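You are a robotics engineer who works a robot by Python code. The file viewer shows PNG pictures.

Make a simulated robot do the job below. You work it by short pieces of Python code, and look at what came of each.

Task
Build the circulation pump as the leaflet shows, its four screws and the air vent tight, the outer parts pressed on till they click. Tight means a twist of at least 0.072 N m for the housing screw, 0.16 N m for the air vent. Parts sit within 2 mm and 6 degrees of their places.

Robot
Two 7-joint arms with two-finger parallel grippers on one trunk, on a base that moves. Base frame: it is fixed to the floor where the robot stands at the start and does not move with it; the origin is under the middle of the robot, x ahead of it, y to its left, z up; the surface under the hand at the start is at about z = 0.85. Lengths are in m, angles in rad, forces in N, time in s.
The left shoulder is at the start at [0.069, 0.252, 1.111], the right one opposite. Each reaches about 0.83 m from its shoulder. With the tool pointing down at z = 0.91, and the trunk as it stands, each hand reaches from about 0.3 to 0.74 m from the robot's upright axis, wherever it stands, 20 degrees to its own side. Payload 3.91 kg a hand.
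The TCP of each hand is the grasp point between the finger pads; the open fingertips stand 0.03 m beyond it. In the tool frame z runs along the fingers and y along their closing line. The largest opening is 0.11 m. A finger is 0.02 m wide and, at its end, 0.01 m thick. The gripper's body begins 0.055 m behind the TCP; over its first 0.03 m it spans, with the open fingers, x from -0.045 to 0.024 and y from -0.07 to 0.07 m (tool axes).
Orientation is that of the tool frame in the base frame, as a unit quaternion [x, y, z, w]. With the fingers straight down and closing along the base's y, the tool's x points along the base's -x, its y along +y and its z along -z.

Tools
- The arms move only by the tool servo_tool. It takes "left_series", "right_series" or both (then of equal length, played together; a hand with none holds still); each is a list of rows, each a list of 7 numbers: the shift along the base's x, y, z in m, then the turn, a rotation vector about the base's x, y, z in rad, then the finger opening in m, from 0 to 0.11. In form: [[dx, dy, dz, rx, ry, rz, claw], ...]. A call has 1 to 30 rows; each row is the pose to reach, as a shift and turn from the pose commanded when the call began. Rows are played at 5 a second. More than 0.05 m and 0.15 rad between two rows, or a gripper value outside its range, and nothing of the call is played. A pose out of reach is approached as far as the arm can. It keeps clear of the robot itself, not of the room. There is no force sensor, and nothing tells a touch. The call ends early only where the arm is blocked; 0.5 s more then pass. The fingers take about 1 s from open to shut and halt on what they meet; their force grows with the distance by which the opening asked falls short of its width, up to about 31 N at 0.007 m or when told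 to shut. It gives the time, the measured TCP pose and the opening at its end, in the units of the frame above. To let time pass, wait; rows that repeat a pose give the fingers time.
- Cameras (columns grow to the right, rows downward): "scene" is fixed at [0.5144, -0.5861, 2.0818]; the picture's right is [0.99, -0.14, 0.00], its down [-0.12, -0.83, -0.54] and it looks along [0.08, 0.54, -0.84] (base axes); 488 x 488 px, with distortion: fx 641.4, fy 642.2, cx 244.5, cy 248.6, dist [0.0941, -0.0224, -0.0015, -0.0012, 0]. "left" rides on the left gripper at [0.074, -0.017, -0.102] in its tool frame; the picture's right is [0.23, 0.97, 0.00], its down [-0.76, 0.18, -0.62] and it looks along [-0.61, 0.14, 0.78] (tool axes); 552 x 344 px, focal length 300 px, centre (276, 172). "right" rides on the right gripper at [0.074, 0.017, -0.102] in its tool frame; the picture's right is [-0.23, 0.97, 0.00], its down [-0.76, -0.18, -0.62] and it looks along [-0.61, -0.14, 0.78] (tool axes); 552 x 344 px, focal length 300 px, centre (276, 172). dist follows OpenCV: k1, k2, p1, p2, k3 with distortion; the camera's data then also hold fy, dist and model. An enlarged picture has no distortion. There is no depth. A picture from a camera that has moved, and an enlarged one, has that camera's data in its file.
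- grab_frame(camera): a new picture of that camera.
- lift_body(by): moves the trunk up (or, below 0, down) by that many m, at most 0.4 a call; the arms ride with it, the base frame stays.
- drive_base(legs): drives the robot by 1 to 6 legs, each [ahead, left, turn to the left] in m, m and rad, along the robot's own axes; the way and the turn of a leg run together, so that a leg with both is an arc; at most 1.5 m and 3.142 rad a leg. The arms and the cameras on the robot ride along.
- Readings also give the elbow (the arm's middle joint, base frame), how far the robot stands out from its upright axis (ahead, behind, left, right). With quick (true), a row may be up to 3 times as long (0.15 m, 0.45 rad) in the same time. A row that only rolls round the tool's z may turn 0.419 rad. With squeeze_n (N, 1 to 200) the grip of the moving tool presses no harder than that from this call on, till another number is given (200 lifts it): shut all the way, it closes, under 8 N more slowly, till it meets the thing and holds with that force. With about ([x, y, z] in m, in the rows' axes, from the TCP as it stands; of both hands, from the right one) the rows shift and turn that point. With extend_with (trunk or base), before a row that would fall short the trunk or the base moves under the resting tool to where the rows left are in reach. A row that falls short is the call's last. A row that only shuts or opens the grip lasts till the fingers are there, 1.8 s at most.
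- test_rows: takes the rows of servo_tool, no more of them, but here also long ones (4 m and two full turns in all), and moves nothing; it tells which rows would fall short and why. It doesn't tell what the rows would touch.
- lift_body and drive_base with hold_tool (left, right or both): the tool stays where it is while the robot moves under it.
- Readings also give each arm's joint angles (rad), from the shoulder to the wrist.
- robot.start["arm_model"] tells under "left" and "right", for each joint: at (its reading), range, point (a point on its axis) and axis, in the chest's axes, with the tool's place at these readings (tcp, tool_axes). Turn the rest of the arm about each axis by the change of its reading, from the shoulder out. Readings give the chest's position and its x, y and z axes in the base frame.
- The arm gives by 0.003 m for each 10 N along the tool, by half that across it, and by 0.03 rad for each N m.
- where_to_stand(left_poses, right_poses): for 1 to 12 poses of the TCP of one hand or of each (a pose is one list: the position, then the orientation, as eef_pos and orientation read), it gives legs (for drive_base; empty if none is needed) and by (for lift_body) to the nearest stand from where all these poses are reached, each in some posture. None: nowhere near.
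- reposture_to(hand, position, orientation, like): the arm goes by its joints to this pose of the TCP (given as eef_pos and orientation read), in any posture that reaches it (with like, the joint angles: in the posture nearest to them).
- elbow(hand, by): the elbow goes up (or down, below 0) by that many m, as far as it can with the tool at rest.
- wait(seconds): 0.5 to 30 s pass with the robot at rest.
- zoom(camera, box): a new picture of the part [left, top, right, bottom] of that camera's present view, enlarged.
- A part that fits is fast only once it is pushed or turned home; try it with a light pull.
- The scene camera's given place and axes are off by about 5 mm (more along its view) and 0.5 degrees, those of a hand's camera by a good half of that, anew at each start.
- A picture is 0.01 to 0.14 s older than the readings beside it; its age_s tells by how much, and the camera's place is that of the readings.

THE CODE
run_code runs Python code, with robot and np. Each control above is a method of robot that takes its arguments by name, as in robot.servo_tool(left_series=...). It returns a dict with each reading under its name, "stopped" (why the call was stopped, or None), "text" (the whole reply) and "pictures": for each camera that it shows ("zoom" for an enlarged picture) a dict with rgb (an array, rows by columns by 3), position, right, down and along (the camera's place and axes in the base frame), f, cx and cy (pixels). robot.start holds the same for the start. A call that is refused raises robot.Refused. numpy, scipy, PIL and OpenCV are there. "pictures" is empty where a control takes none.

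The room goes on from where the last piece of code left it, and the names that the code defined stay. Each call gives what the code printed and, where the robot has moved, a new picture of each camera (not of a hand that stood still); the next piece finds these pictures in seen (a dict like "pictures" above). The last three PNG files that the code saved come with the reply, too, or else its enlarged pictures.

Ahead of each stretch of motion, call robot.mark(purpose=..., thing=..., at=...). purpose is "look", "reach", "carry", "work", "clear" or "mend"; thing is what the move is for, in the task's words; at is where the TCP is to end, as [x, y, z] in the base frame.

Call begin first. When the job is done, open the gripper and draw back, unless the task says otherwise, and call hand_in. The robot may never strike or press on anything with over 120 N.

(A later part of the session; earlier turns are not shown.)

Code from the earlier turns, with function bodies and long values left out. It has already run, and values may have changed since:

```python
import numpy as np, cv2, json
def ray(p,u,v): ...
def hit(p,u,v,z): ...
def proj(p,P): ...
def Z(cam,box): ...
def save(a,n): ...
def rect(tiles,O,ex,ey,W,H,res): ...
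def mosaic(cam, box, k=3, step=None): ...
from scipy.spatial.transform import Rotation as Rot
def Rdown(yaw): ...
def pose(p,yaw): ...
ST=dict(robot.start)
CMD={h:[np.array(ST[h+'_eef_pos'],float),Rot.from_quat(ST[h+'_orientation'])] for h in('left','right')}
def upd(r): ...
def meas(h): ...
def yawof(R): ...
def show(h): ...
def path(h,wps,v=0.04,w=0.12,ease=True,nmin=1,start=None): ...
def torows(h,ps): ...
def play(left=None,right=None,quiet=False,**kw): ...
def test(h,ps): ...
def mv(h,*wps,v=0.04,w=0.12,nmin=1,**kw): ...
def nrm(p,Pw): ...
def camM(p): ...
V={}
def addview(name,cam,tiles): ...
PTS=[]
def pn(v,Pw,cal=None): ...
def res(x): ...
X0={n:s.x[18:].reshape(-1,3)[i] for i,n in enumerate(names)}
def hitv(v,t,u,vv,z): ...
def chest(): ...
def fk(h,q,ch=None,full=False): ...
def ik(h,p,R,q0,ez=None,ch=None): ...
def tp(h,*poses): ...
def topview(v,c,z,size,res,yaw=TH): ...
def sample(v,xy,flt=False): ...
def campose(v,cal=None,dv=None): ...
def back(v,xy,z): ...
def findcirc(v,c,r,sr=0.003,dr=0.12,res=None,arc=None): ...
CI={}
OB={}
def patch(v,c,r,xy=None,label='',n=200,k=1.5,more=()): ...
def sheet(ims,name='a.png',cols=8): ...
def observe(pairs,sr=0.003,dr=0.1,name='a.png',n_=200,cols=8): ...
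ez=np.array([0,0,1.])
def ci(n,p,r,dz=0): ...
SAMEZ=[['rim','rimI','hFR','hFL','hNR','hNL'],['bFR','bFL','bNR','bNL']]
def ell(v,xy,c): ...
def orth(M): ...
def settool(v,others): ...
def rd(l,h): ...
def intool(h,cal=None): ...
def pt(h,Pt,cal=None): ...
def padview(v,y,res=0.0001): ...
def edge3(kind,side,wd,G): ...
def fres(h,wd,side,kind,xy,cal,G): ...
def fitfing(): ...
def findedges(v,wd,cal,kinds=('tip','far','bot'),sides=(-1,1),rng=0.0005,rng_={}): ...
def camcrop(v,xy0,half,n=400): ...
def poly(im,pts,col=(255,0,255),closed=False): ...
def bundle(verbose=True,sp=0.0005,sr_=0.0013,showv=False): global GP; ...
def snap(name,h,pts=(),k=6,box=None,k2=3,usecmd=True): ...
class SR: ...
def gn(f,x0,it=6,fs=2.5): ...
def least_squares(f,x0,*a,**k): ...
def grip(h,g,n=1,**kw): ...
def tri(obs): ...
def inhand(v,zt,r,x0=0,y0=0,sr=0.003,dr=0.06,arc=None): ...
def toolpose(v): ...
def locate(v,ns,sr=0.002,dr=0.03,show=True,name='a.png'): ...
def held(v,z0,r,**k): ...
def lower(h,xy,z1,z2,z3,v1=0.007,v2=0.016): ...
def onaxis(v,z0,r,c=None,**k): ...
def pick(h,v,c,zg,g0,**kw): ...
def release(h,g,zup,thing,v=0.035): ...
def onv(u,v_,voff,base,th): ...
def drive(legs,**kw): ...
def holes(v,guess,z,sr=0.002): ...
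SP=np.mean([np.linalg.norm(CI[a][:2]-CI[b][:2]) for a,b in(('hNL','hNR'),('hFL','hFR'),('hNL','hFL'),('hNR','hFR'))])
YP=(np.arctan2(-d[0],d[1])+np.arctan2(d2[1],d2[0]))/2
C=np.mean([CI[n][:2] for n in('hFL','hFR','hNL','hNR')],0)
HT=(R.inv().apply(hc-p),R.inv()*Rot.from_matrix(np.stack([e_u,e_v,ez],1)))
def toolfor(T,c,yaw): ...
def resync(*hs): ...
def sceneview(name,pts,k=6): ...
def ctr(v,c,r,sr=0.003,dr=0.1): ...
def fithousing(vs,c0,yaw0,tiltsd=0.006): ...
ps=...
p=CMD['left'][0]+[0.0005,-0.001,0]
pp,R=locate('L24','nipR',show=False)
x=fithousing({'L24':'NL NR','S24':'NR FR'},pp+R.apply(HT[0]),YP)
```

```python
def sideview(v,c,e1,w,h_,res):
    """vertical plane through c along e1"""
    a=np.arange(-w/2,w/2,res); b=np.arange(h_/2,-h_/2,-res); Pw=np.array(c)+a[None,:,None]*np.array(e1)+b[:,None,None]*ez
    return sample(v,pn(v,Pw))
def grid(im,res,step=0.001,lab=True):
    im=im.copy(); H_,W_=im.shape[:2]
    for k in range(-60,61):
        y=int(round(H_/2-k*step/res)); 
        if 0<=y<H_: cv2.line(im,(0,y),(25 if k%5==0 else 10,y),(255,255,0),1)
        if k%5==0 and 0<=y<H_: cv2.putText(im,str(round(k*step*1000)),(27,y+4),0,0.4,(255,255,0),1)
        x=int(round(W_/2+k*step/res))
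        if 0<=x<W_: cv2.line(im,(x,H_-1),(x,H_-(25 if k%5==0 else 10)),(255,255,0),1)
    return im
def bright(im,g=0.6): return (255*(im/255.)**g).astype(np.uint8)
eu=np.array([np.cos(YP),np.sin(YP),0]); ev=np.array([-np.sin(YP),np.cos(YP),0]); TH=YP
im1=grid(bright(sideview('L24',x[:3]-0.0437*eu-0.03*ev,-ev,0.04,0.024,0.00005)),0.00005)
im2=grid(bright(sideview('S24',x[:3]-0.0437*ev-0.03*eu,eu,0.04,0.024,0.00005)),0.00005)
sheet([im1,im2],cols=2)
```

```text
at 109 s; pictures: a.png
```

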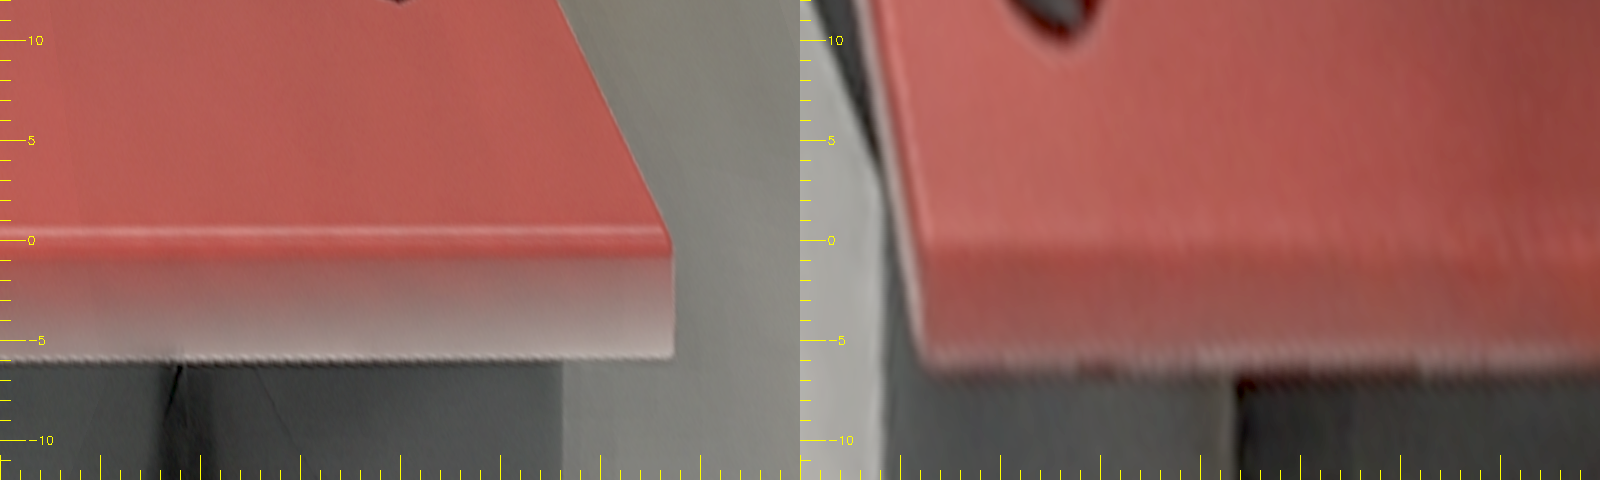

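```python
p=CMD['left'][0]+[0.0005,0,0.001]; R=CMD['left'][1]
play(left=[(p,R,0),(p,R,0)],quiet=True)
robot.mark(purpose='clear',thing='red motor housing',at=list(p+[0,0,0.06]))
ps=[(p,R,0.076)]; ps+=path('left',[(p+[0,0,0.056]-0.008*eu,)],v=0.03,start=ps[-1]); play(left=ps)
snap('L25','left',box=[60,0,500,180],k2=4); sceneview('S25',[[*C,0.9]])
pp,R=locate('L25','nipR',show=False); x=fithousing({'L25':'NL NR','S25':'NR FR'},np.r_[C,0.9008],YP,tiltsd=0.001)
for n in('s1','s2','s3','s4','vent','red','green','knob','boxpin'): X0[n]=tri([(v,xy) for m,v,xy in PTS if m==n]); print(n,X0[n])
ims=[bright(topview(v,X0[n],X0[n][2],0.024,0.00006),0.8) for v in('R24','R25') for n in('s1','s2','s3','s4')]
sheet(ims,'b.png',4)
```

```text
left t 110.5 pos [0.4638 0.1888 1.0016] yaw 0.010 err mm [-1.3 -1.2 -0.1] mrad [-0.  2. -6.] w 0.0758 q [ 2.09  0.29 -1.76  2.06  1.4  -1.33  1.43] stop: None
L25 dv [-0.35 -0.57  0.17 -0.33  0.04 -0.27] rms 0.07 tool [0.4641 0.1893 1.0024] tool-cmd [-0.96 -0.61  0.64] [-0.6  1.5 -1.9]
housing [0.4758 0.1931 0.9027] off C [1.76 0.04] rot mrad [  4.5  -1.8 -47.5] res [  4.5  -1.8 -11.2  -8.2   6.2   4.7  -8.  -15.2   6.9   8. ]
s1 [ 0.48585623 -0.03520206  0.87230295]
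s2 [ 0.49956122 -0.06880425  0.87042358]
s3 [ 0.5132639  -0.10216455  0.8706306 ]
s4 [ 0.52683332 -0.13580698  0.8714739 ]
vent [ 0.52568464 -0.21404984  0.89642766]
red [0.54449344 0.38374868 0.86235399]
green [0.47083745 0.38110796 0.87651315]
knob [0.6770739  0.48837489 0.86232841]
boxpin [0.38918254 0.56583074 0.88065378]
at 111 s; pictures: scene, left, a.png, b.png
```

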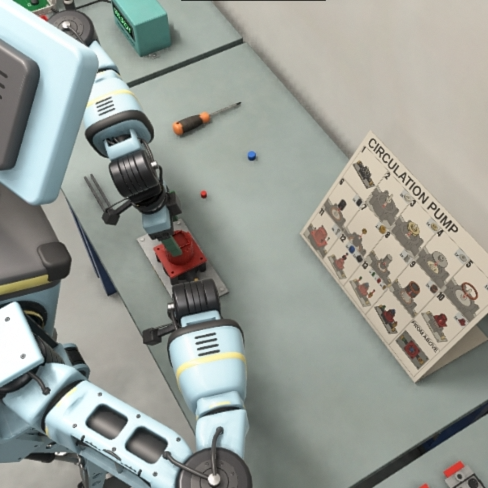

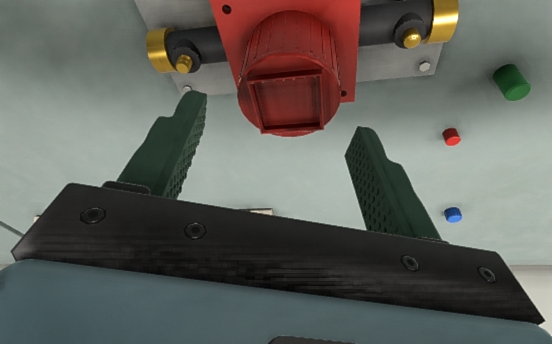

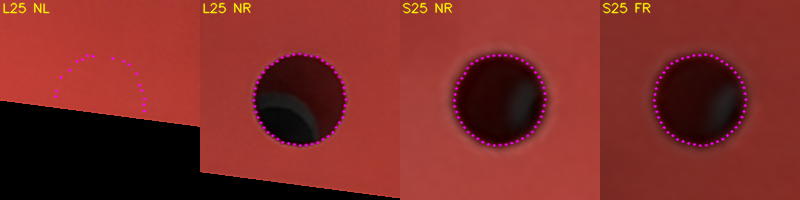

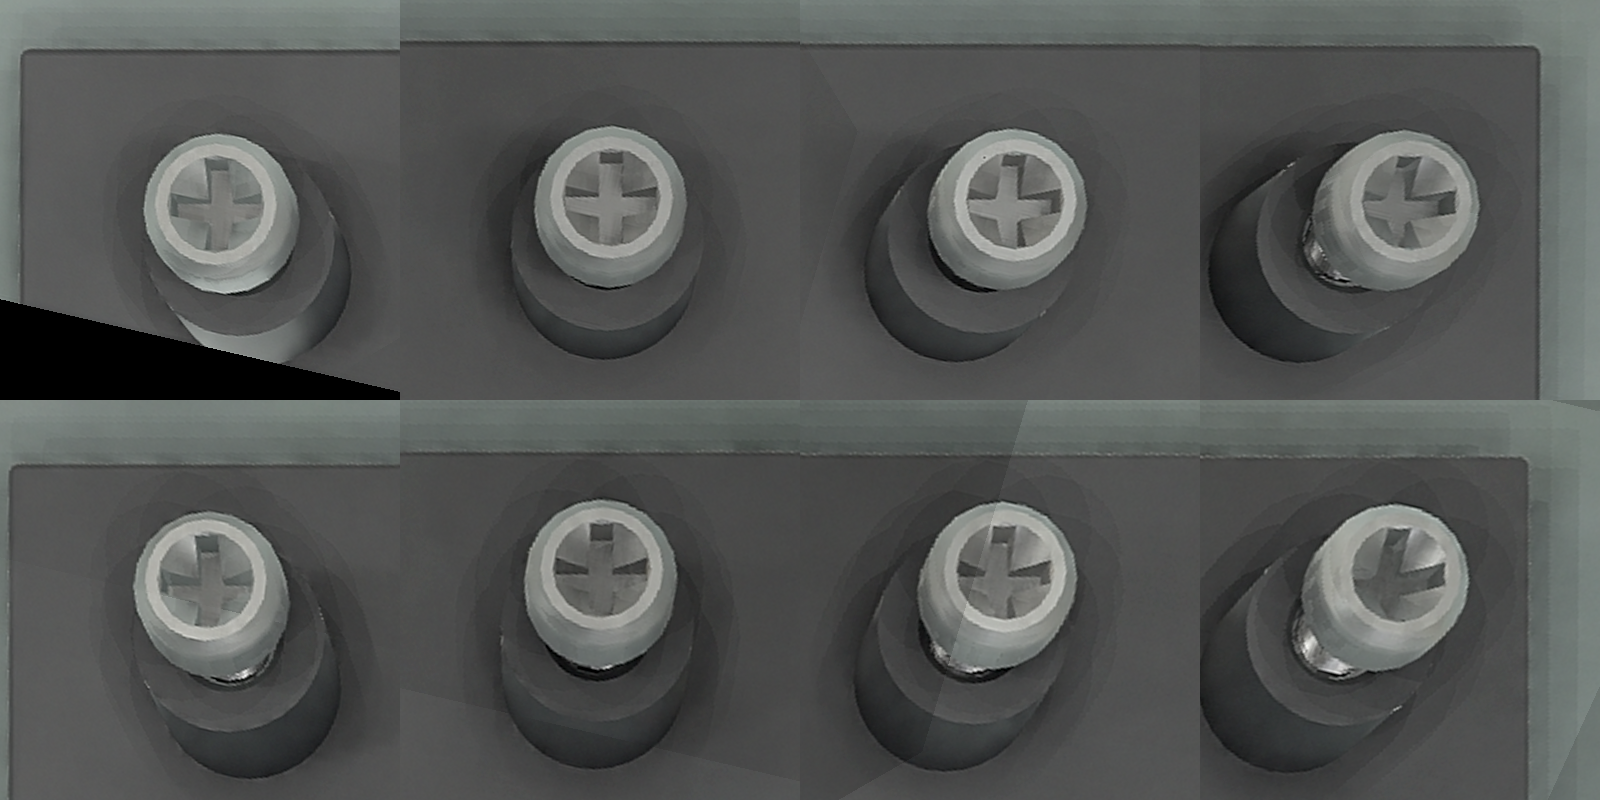

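```python
x=fithousing({'L25':'NR','S25':'NR FR'},np.r_[C,0.9008],YP,tiltsd=0.001)
for n in('s1','s2','s3','s4'): ci(n,np.r_[X0[n][:2],0.8725],.0036)
SAMEZ.append(['s1','s2','s3','s4'])
observe({n:'R24 R25 S' for n in('s1','s2','s3','s4')},sr=0.002,dr=0.06,n_=200,cols=6)
bundle(['s1','s2','s3','s4','rim'])
ims=[]
for v,n in(('R1','s1'),('R1','s2'),('R25','s4')):
    o=campose(v)[0]; d=CI[n][:3]-o; e1=np.cross(d,ez); e1/=np.linalg.norm(e1)
    ims.append(grid(bright(sideview(v,np.r_[CI[n][:2],0.865],e1,0.024,0.044,0.00006),0.7),0.00006))
sheet(ims,'b.png')
```

```text
housing [0.4742 0.1933 0.9008] off C [0.21 0.2 ] rot mrad [ 0.  -0.  -0.5] res [ 0.  -0.  -0.  -0.   0.1 -0.1 -0.1  0.1]
s1 R24 [ 0.09 -1.02] r 3.61 rms 0.02 share 1.00
s1 R25 [1.19 0.07] r 3.61 rms 0.02 share 1.00
s1 S [ 0.37 -0.12] r 3.71 rms 0.03 share 1.00
s2 R24 [-0.06 -0.71] r 3.61 rms 0.02 share 1.00
s2 R25 [1.08 0.39] r 3.61 rms 0.02 share 1.00
s2 S [0.35 0.06] r 3.69 rms 0.02 share 1.00
s3 R24 [-0.2  -0.68] r 3.61 rms 0.02 share 1.00
s3 R25 [0.97 0.45] r 3.61 rms 0.02 share 0.97
s3 S [0.28 0.04] r 3.68 rms 0.02 share 1.00
s4 R24 [-0.2  -0.37] r 3.61 rms 0.02 share 1.00
s4 R25 [1.45 0.43] r 3.40 rms 0.04 share 0.44
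s4 S [0.23 0.4 ] r 3.67 rms 0.03 share 1.00
cost 32.5 n 262 G [ 9.15  1.25 29.41  0.73]
scene [ 1.6 -3.9 -0.2  5.4 -6.3  2.6] sd [1.6 1.8 1.1 1.2 1.1 0.6]
left [-1.6  1.3 -5.   4.7 -5.  -1.6] sd [0.2 0.3 0.3 1.4 1.2 0.5]
right [-0.7  1.9 -1.2  0.6  0.2  0.7] sd [0.2 0.3 0.3 1.4 1.2 0.5]
s1 [486.35 -35.42 872.43   3.63] sd [0.2 0.3 0.7 0.1]
s2 [499.95 -68.76 872.43   3.63] sd [0.2 0.3 0.7 0.1]
s3 [ 513.55 -102.1   872.43    3.63] sd [0.3 0.3 0.7 0.1]
s4 [ 527.16 -135.47  872.44    3.61] sd [0.3 0.3 0.7 0.1]
rim [474.05 193.03 894.57  41.9 ] sd [0.2 0.2 0.5 0.1]
  big ('s4', 'R25') [ 0.38 -0.24 -0.17]
at 111 s; pictures: a.png, b.png
```

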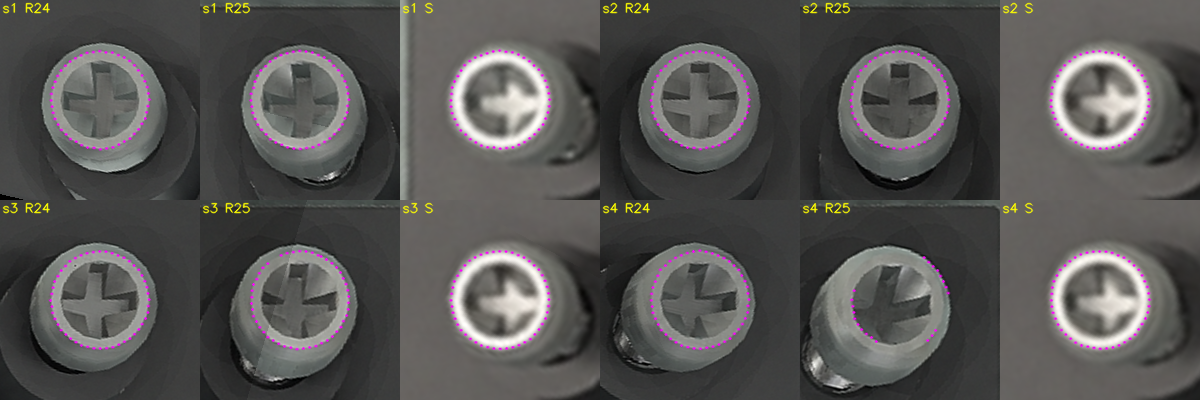

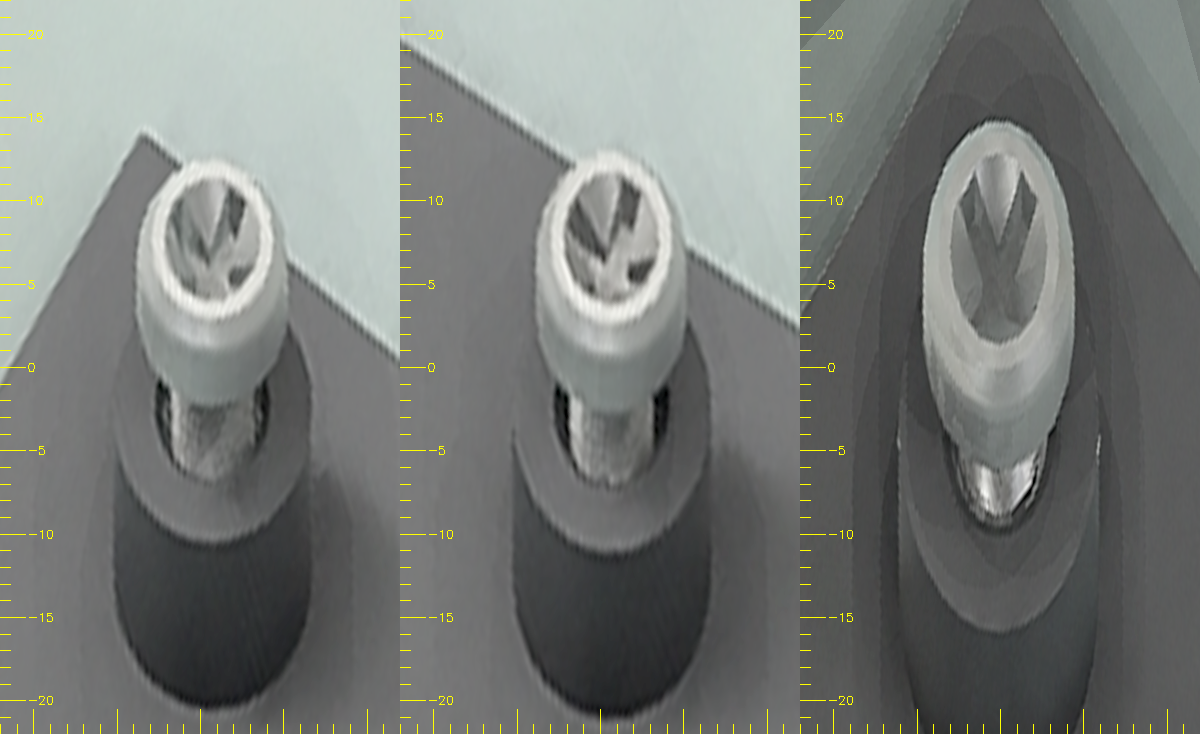

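```python
OB.pop(('s4','R25')); bundle(False)
C=np.mean([CI[n][:2] for n in('hFL','hFR','hNL','hNR')],0)
HOU=x.copy(); ZF=0.9008
for n,(a,b) in dict(FR=(1,-1),FL=(1,1),NR=(-1,-1),NL=(-1,1)).items(): ci('f'+n,np.r_[x[:2],ZF]+Rot.from_euler('z',x[5]).apply(SP/2*(a*eu+b*ev)),.00288)
e=toolpose('R25')[0]-CMD['right'][0]; print(e)
p=CMD['left'][0].copy()
pl=path('left',[(p+0.05*ev+[0,0,0.01],None,0.07),([0.505,0.585,0.97],Rdown(TH),0.06)]); print(test('left',pl))
s=CI['s1']; pr=path('right',[(np.r_[s[:2],0.912]-e,Rdown(TH),0.02)],nmin=len(pl)); print(test('right',pr))
robot.mark(purpose='reach',thing='housing screw 1',at=[s[0],s[1],0.897])
play(left=pl,right=pr+[pr[-1]])
snap('L26','left',box=[60,0,500,230],k2=4); snap('R26','right',pts=[CI[n][:3] for n in('s1','s2','s3','s4')],k=6)
locate('R26','s1 s2 s3',dr=0.05)
save(topview('L26',[0.57,0.61],0.865,0.3,0.0003),'b.png')
```

```text
cost 30.6 n 259 G [ 9.15  1.25 29.41  0.73]
scene [ 1.6 -3.8 -0.2  5.5 -6.3  2.6] sd [1.6 1.8 1.1 1.2 1.1 0.6]
left [-1.6  1.3 -5.   4.7 -5.  -1.6] sd [0.2 0.3 0.3 1.4 1.2 0.5]
right [-0.7  1.9 -1.2  0.6  0.2  0.7] sd [0.2 0.3 0.3 1.4 1.2 0.5]
[-0.00066878 -0.00032489  0.00020417]
every row is in reach
every row is in reach
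left t 113.6 pos [0.5039 0.5837 0.9716] yaw 0.382 err mm [-1.1 -1.3  1.6] mrad [-1. -4. -4.] w 0.0609 q [ 2.    0.81 -1.83  1.34  1.67 -1.39  0.51] stop: None
right t 113.6 pos [ 0.4865 -0.036   0.9121] yaw 0.390 err mm [-0.5 -0.9  0.3] mrad [3. 5. 4.] w 0.0208 q [ 1.87  0.97 -1.9   2.38 -1.85  1.34 -1.7 ] stop: None
R26 dv [-0.35 -0.1  -0.06 -0.36  0.2   0.16] rms 0.07 tool [ 0.4864 -0.0356  0.9121] tool-cmd [-0.65 -0.53  0.27] [1.6 2.1 1.7]
at 114 s; pictures: scene, right, left, a.png, b.png
```

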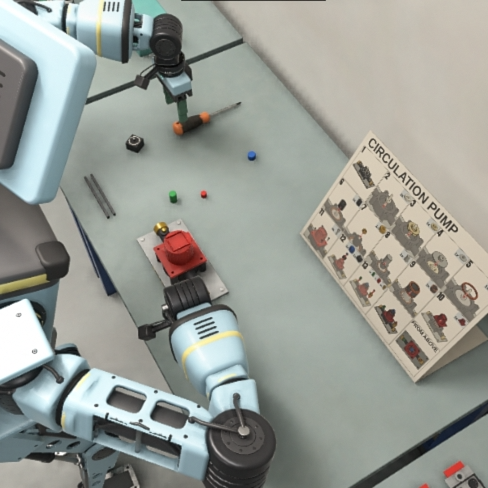

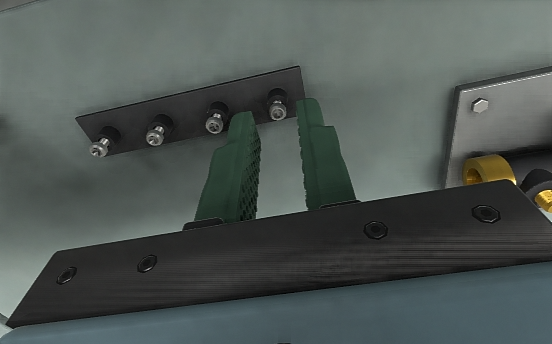

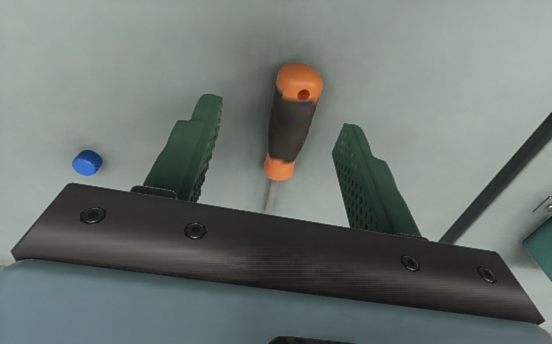

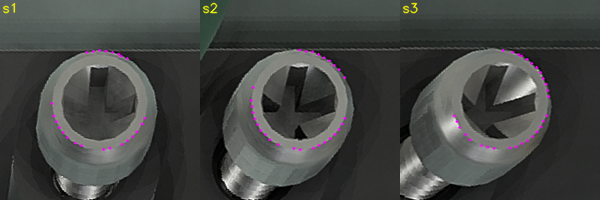

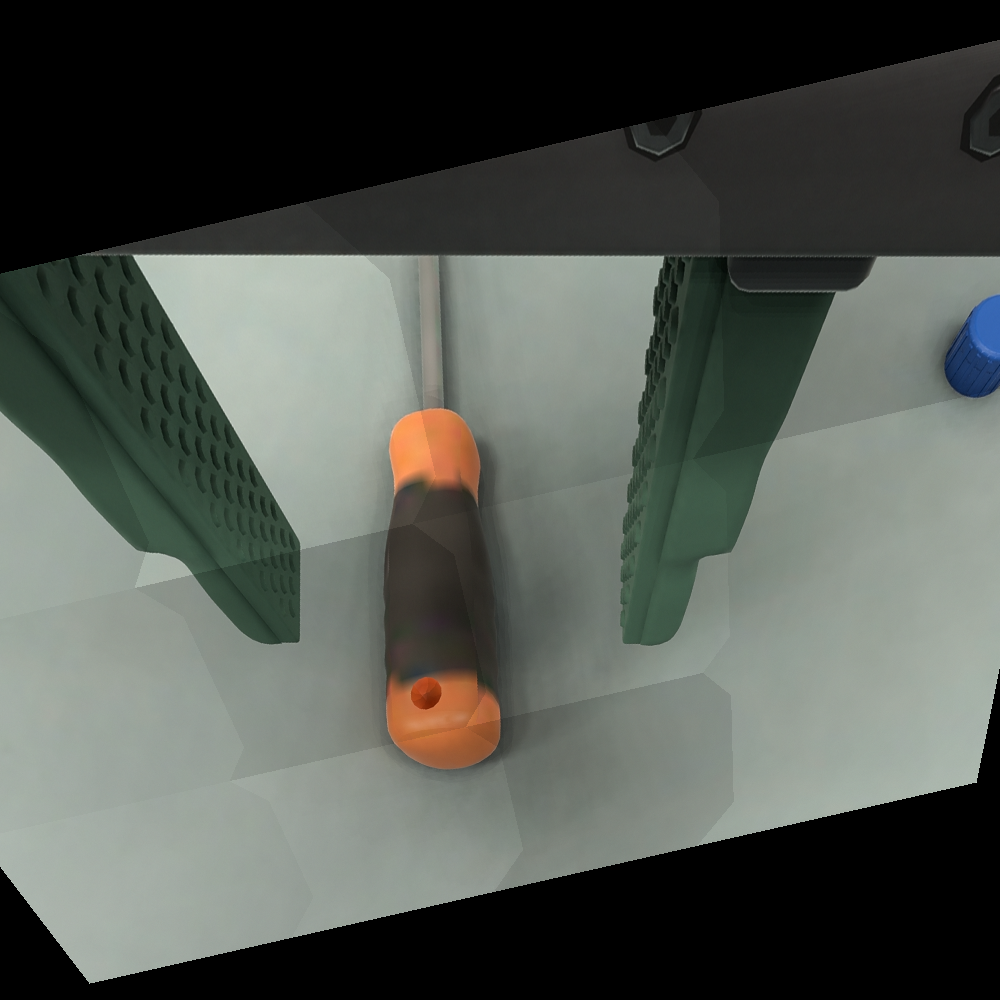

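```python
robot.mark(purpose='reach',thing='housing screw 1',at=[s[0],s[1],0.897])
pick('right','R26',CI['s1'],0.8968,0.019)
print(ST['right_width']); assert 0.005<ST['right_width']<0.0095
ER=np.array([-0.0005,-0.0003,0.0003])
p=CMD['right'][0].copy(); T=CI['fFL'][:3]; Ry=Rdown(TH+np.radians(15))
robot.mark(purpose='carry',thing='housing screw 1',at=[T[0],T[1],0.935])
ps=path('right',[(p+[0,0,0.022],)],v=0.012,ease=False)
ps+=path('right',[(p+[0.004,0.012,0.06],),([T[0]+0.01,T[1]-0.12,1.012],),([T[0],T[1]-0.015,1.014],Ry),([T[0]-ER[0],T[1]-ER[1],0.995],),([T[0]-ER[0],T[1]-ER[1],0.958],)],v=0.035,start=ps[-1]); print(test('right',ps))
play(right=ps+[ps[-1]])
snap('R27','right',box=[60,0,500,230],k2=4); 
save(topview('R27',T,ZF,0.16,0.00016),'b.png')
```

```text
right t 114.9 pos [ 0.4857 -0.0363  0.8968] yaw 0.387 err mm [-1.3 -1.5  0. ] mrad [0. 0. 0.] w 0.0079 q [ 1.84  0.96 -1.91  2.36 -1.9   1.32 -1.69] stop: None
0.0079
every row is in reach
right t 118.3 pos [0.494  0.2388 0.9572] yaw 0.645 err mm [ 0.  -0.3 -0.8] mrad [ 6.  2. -3.] w 0.0079 q [ 1.94  0.14 -1.73  1.63 -1.56  1.41 -1.9 ] stop: None
at 118 s; pictures: scene, right, b.png
```

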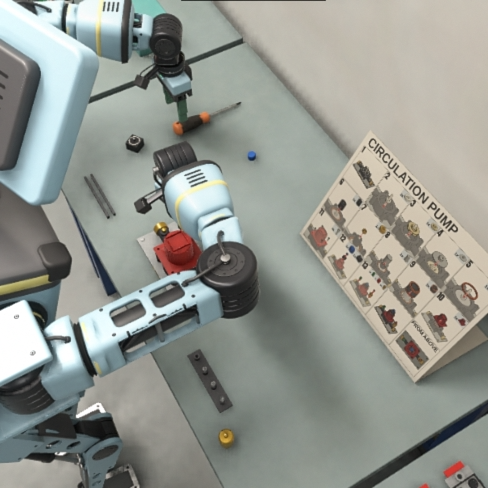

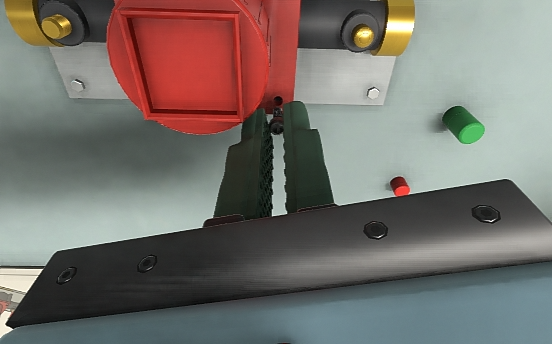

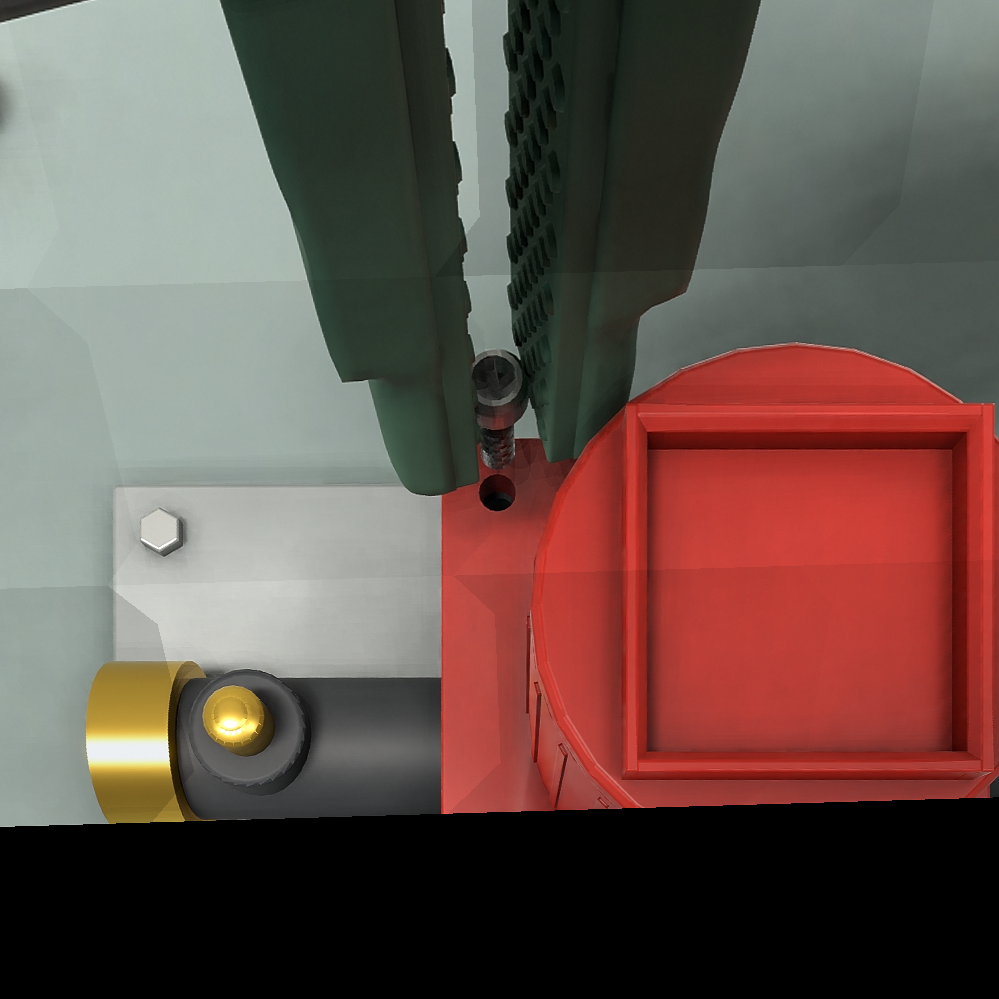

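```python
snap('R27','right',pts=[T,CI['nipR'][:3]],box=[60,0,500,230],k2=3)
p,R=locate('R27','fFL nipR',dr=0.05,show=False)
def toolplane(v,c,e1,e2,w,h_,res):
    a=np.arange(-w/2,w/2,res); b=np.arange(-h_/2,h_/2,res); return sample(v,pt(V[v]['cam'],np.array(c)+a[None,:,None]*np.array(e1)+b[:,None,None]*np.array(e2)))
def screwview(v):
    o=intool(V[v]['cam'])[0]; e1=np.array([-o[1],o[0],0]); e1/=np.linalg.norm(e1)
    return grid(bright(toolplane(v,[0,0,0.035],e1,[0,0,1],0.02,0.04,0.00005),0.5),0.00005)
q=held('R27',0.0246,0.0036,sr=0.002,dr=0.06)
im2=grid(bright(toolplane('R27',[0,0,0.0246],[0,-1,0],[1,0,0],0.02,0.04,0.00005),0.5),0.00005)
sheet([screwview('R27'),im2])
print((T-(p+R.apply([q[0],q[1],0.045])))*1000)
```

```text
R27 dv [-0.84 -0.56 -0.21  0.04  0.35 -2.44] rms 0.06 tool [0.4932 0.2382 0.9573] tool-cmd [-0.81 -0.95 -0.67] [ 2.4  2.1 -3.7]
in hand R27 z 24.6 [-0.18 -0.05  3.58] share 0.64 rms 0.03
  by size: [-0.55 -0.13 25.24]
[ -0.11407477   0.32031921 -11.52782269]
at 118 s; pictures: a.png
```

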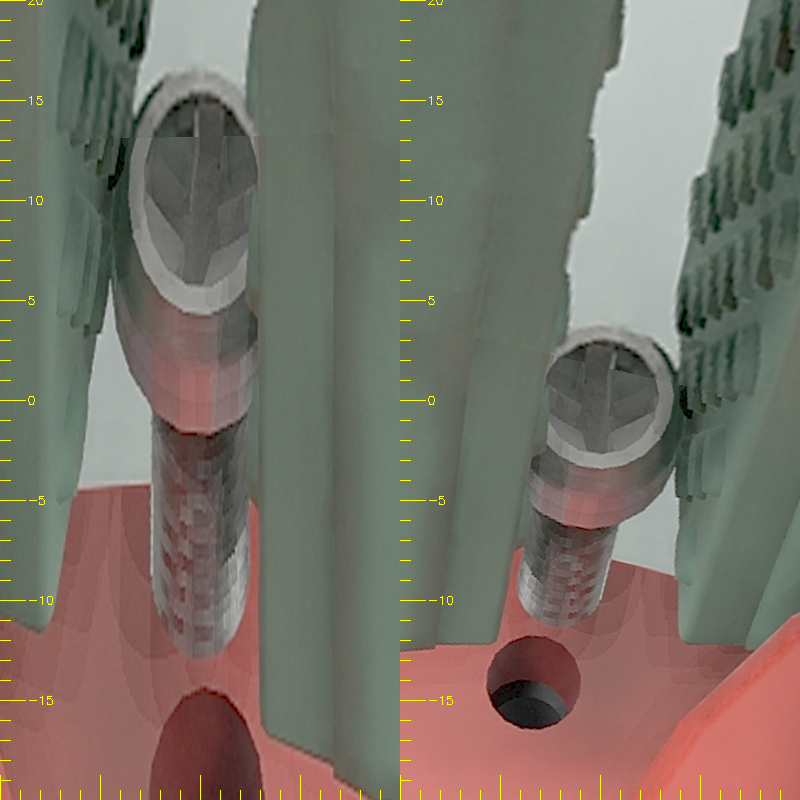

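```python
xy=CMD['right'][0][:2]+[0.0001,0.0004]
ps=lower('right',xy,0.951,0.9378,None,v1=0.003); play(right=ps+[ps[-1]])
snap('R28','right',pts=[T,CI['nipR'][:3],CI['nipL'][:3]],box=[60,0,500,230],k2=3)
p,R=locate('R28','nipR',dr=0.05,show=False); q=held('R28',0.0246,0.0036,sr=0.002,dr=0.06); print('head',p+R.apply([-0.0003,-0.0001,0.0248]),T)
sheet([screwview('R28')])
```

```text
right t 119.8 pos [0.4933 0.2392 0.937 ] yaw 0.645 err mm [-0.8 -0.3 -0.8] mrad [ 6.  2. -3.] w 0.0079 q [ 1.91  0.13 -1.75  1.62 -1.59  1.38 -1.91] stop: None
R28 dv [-0.58 -0.61  0.57 -0.45  0.03 -0.26] rms 0.07 tool [0.4932 0.2388 0.9381] tool-cmd [-0.89 -0.78  0.32] [ 2.1  1.6 -2.1]
in hand R28 z 24.6 [-0.22 -0.02  3.61] share 0.68 rms 0.02
  by size: [-9.000e-02  1.000e-02  2.436e+01]
head [0.49343248 0.23891897 0.91332146] [0.49346558 0.23884924 0.9008    ]
at 120 s; pictures: scene, right, a.png
```

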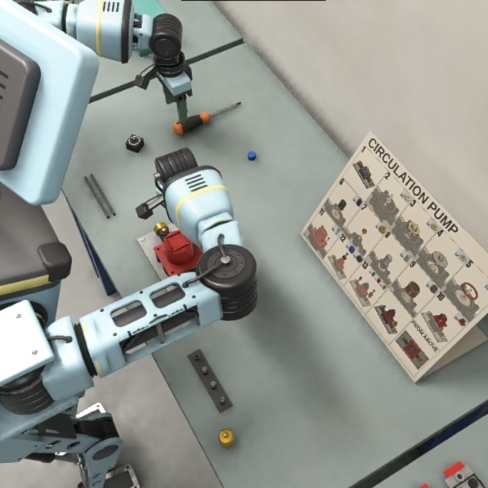

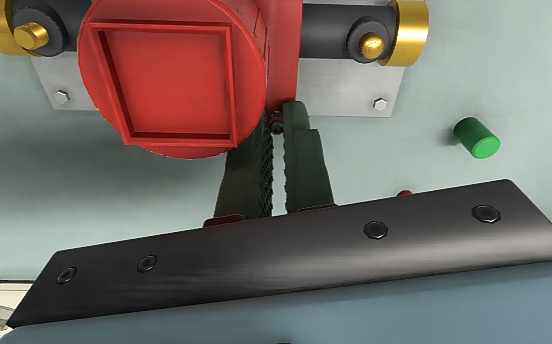

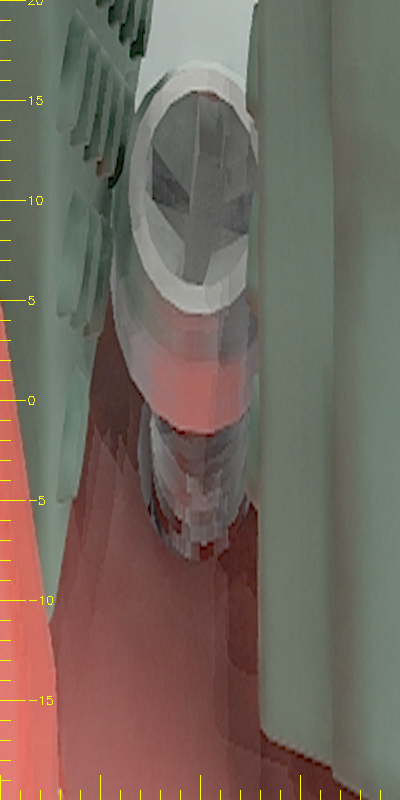

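```python
p0=CMD['right'][0].copy(); R0_=CMD['right'][1]
play(right=[(p0-[0,0,d],R0_,0) for d in(0.0012,0.0024,0.0035,0.0035)])
snap('R29','right',pts=[T,CI['nipR'][:3],CI['nipL'][:3]],box=[60,0,500,230],k2=3)
p,R=locate('R29','nipR',dr=0.05,show=False); q=held('R29',0.0246,0.0036,sr=0.002,dr=0.06); print('head',p+R.apply([-0.0003,-0.0001,0.0248]),T)
sheet([screwview('R28'),screwview('R29')])
```

```text
right t 120.7 pos [0.4927 0.2375 0.9347] yaw 0.645 err mm [-1.4 -2.   0.4] mrad [ 6.  2. -3.] w 0.0079 q [ 1.9   0.13 -1.76  1.62 -1.6   1.38 -1.91] stop: None
R29 dv [-0.71 -0.18  0.19 -0.2   0.13 -0.2 ] rms 0.06 tool [0.4929 0.2388 0.9349] tool-cmd [-1.2  -0.75  0.59] [ 1.8  1.4 -1.9]
in hand R29 z 24.6 [-0.18 -0.03  3.62] share 0.68 rms 0.02
  by size: [ 0.25  0.06 23.86]
head [0.49312787 0.23894204 0.9100931 ] [0.49346558 0.23884924 0.9008    ]
at 121 s; pictures: scene, right, a.png
```

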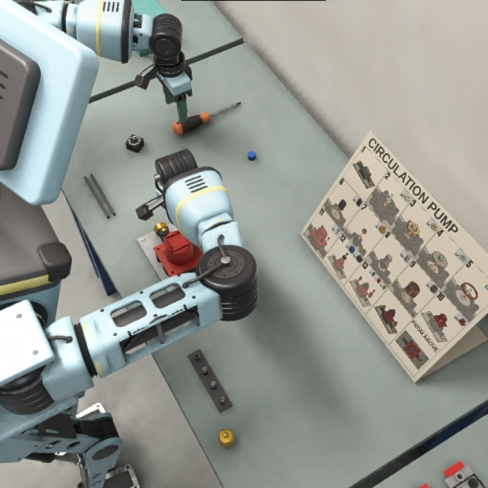

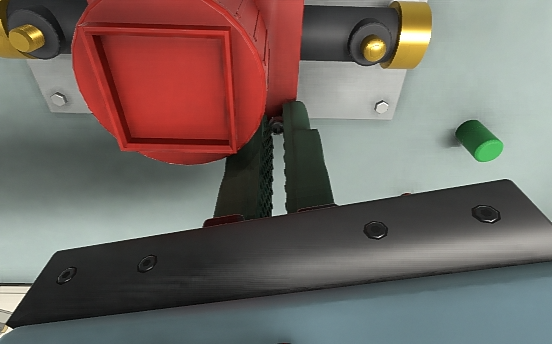

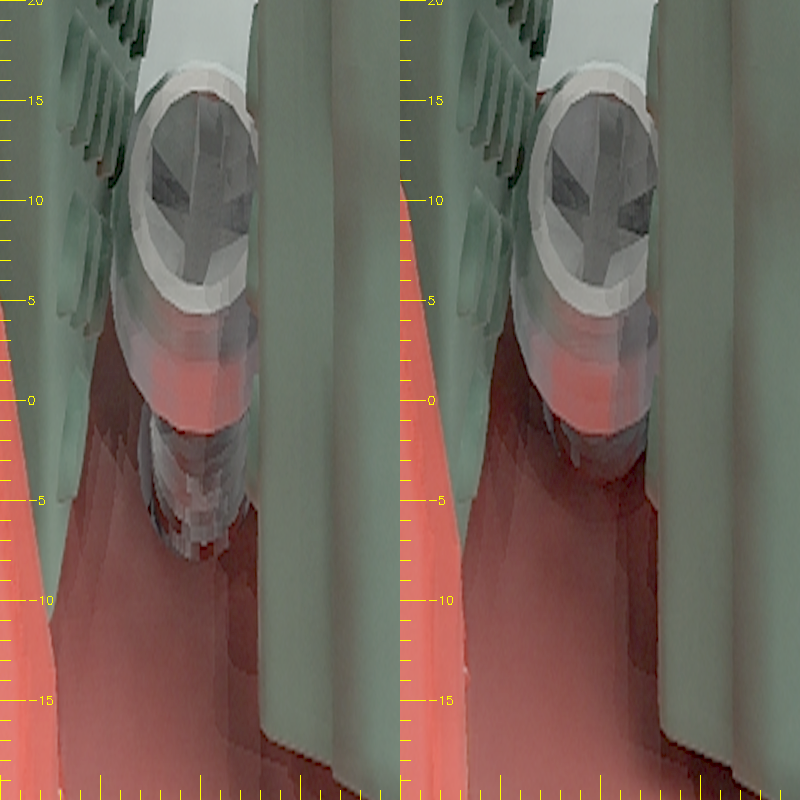

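```python
p0=CMD['right'][0]+[0.0003,0,0]; R0_=CMD['right'][1]
play(right=[(p0-[0,0,d],R0_,0) for d in(0.0015,0.003,0.003)])
snap('R30','right',pts=[T,CI['nipR'][:3],CI['nipL'][:3]],box=[60,0,500,230],k2=3)
p,R=locate('R30','nipR',dr=0.05,show=False); q=held('R30',0.0246,0.0036,sr=0.002,dr=0.06); print('head',p+R.apply([-0.0003,-0.0001,0.0248]),T)
sheet([screwview('R29'),screwview('R30')])
```

```text
right t 121.4 pos [0.4922 0.2387 0.9329] yaw 0.645 err mm [-2.2 -0.8  1.6] mrad [ 3.  3. -3.] w 0.0079 q [ 1.9   0.13 -1.76  1.61 -1.6   1.38 -1.91] stop: None
R30 dv [-0.4  -0.77  1.04 -0.53 -0.06 -0.25] rms 0.07 tool [0.4929 0.2383 0.9333] tool-cmd [-1.43 -1.27  2.03] [ 0.5  1.7 -2.1]
in hand R30 z 24.6 [-0.05 -0.02  3.6 ] share 0.64 rms 0.02
  by size: [-4.000e-02 -2.000e-02  2.459e+01]
head [0.49319114 0.23839707 0.90852786] [0.49346558 0.23884924 0.9008    ]
at 121 s; pictures: scene, a.png
```

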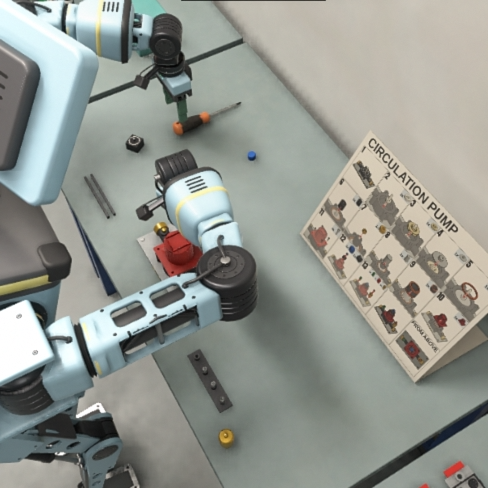

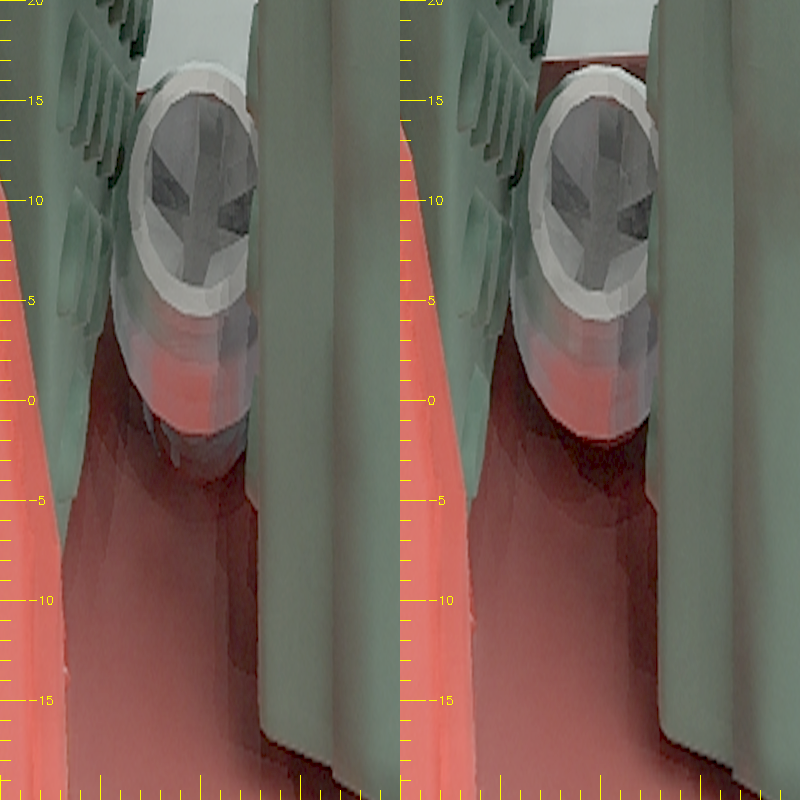

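```python
release('right',0.016,0.97,'housing screw 1',v=0.02)
snap('R31','right',pts=[T,CI['nipR'][:3]],box=[60,0,500,230],k2=3)
p,R=locate('R31','nipR',dr=0.05,show=False); onaxis('R31',0.9085,0.0036,c=T,dr=0.06)
save(bright(topview('R31',T,0.9085,0.03,0.00005),0.7),'b.png')
def toscrew(n,vname,psi=0):
    p=CMD['right'][0].copy(); s=CI[n]; Ry=Rdown(TH+np.radians(psi))
    ps=path('right',[([p[0],p[1],0.996],None,0.02),([(p[0]+s[0])/2+0.01,min(p[1]-0.05,0.11),0.998],),([s[0]+0.005,s[1]+0.02,0.945],Ry),(np.r_[s[:2],0.912]-ER,)],v=0.04)
    robot.mark(purpose='reach',thing='housing screw '+n[1],at=[s[0],s[1],0.897]); play(right=ps+[ps[-1]])
    snap(vname,'right',pts=[CI[m][:3] for m in('s1','s2','s3','s4')],k=6)
    locate(vname,' '.join(m for m in('s1','s2','s3','s4') if m>=n),dr=0.05)
toscrew('s2','R32')
```

```text
right t 123.0 pos [0.494  0.2394 0.9705] yaw 0.645 err mm [-0.4 -0.1  0.5] mrad [ 3.  3. -3.] w 0.0161 q [ 1.96  0.14 -1.72  1.63 -1.54  1.42 -1.91] stop: None
R31 dv [-0.6  -0.3   0.21 -0.28  0.18 -0.21] rms 0.06 tool [0.4936 0.2391 0.9706] tool-cmd [-0.78 -0.44  0.57] [ 0.8  1.8 -2.3]
if on axis: z 0.9074 r 3.64 side 0.01 | by size: z 0.9093 off [-0.8 -0.4] | share 1.00
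right t 125.6 pos [ 0.4997 -0.0688  0.9109] yaw 0.390 err mm [-0.8 -0.4 -0.8] mrad [ 2. -2.  4.] w 0.02 q [ 1.87  1.1  -1.89  2.38 -1.86  1.34 -1.82] stop: None
s2 skip
R32 dv [-0.4  -0.29  0.22 -0.31  0.09 -0.14] rms 0.06 tool [ 0.4999 -0.0687  0.9117] tool-cmd [-0.52 -0.25 -0.  ] [ 0.8 -0.1  1.3]
at 126 s; pictures: scene, right, b.png, a.png
```

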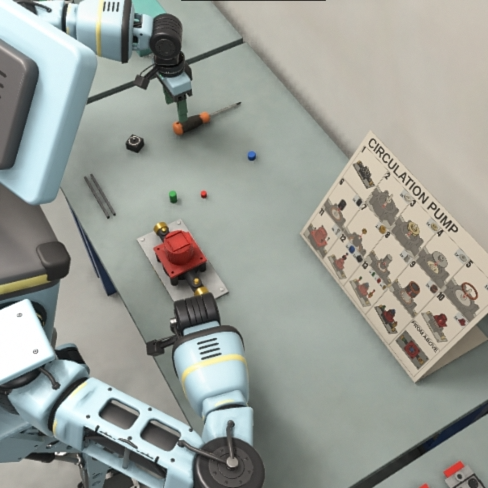

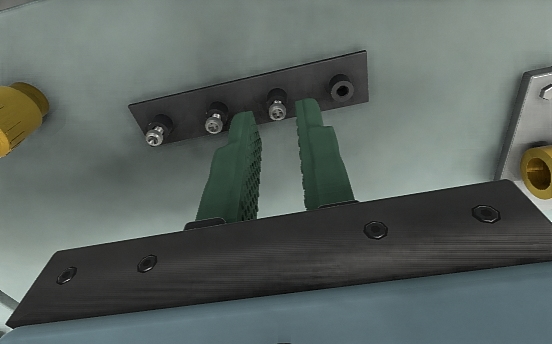

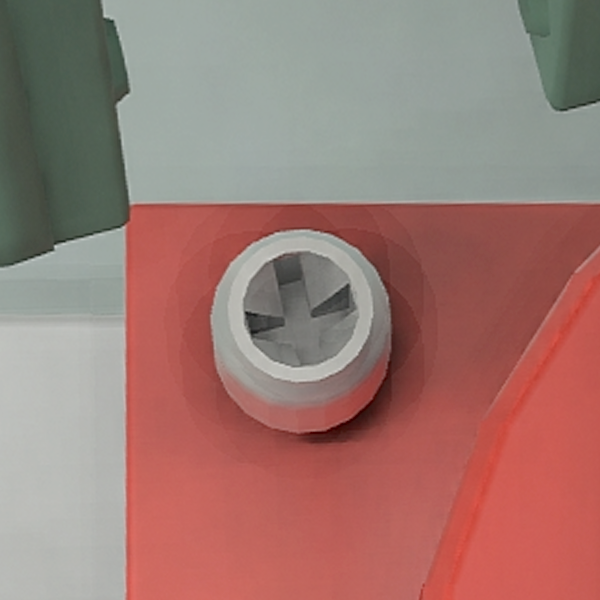

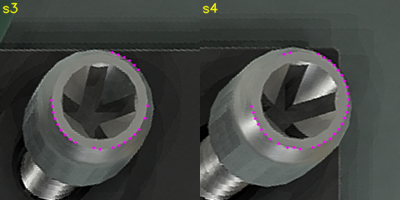

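```python
def carryscrew(n,vpick,hole,psi,vname,feats):
    global T
    s=CI[n]; robot.mark(purpose='reach',thing='housing screw '+n[1],at=[s[0],s[1],0.897])
    pick('right',vpick,s,0.8968,0.019)
    assert 0.005<ST['right_width']<0.0095
    p=CMD['right'][0].copy(); T=CI['f'+hole][:3]; Ry=Rdown(TH+np.radians(psi)); out=(T-np.r_[C,ZF]); out/=np.linalg.norm(out)
    robot.mark(purpose='carry',thing='housing screw '+n[1],at=[T[0],T[1],0.933])
    ps=path('right',[(p+[0,0,0.022],)],v=0.012,ease=False)
    if hole=='NL': wp=[(p+[0.0,0.012,0.06],),([T[0]+0.0,T[1]-0.11,0.99],),(np.r_[T[:2],0.985]+0.02*out,Ry)]
    else: wp=[(p+[0.003,0.012,0.055],),(np.r_[T[:2],0.98]+0.02*out,Ry)]
    ps+=path('right',wp+[(np.r_[T[:2],0.968]-ER+0.002*out,),(np.r_[T[:2],0.956]-ER,)],v=0.035,start=ps[-1]); t=test('right',ps); print(t); assert t.startswith('every')
    play(right=ps+[ps[-1]])
    snap(vname,'right',pts=[T,CI['nipR'][:3]],box=[60,0,500,230],k2=3)
    p,R=locate(vname,feats,dr=0.05,show=False); f=inhand(vname,0.0246,0.0036,sr=0.002,dr=0.06)
    off=T-(p+R.apply([f['t'][0],f['t'][1],0.045])); print('off',off*1000)
    save(np.hstack([screwview(vname),cv2.resize(topview(vname,T,ZF,0.1,0.0002),(800,800))]),'a.png'); return off
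off=carryscrew('s2','R32','FR',-75,'R33','fFR nipR')
```

```text
right t 126.8 pos [ 0.4986 -0.0688  0.8969] yaw 0.390 err mm [-1.9 -0.3  0.1] mrad [ 0. -2.  4.] w 0.008 q [ 1.88  1.08 -1.94  2.37 -1.89  1.3  -1.81] stop: None
every row is in reach
right t 130.4 pos [0.52   0.1732 0.9567] yaw -0.922 err mm [-0.3 -1.1  1. ] mrad [-1. -2.  1.] w 0.008 q [ 1.92  0.34 -1.72  1.8  -1.6   1.42 -0.37] stop: None
R33 dv [-0.37 -0.01  0.22 -0.03  0.11 -0.89] rms 0.06 tool [0.5199 0.1736 0.9566] tool-cmd [-0.38 -0.67  0.85] [-0.2 -0.8 -1.3]
in hand R33 z 24.6 [-0.18 -0.09  3.59] share 0.57 rms 0.03
off [ -0.19542682   0.58554945 -10.75386559]
at 130 s; pictures: scene, right, a.png
```

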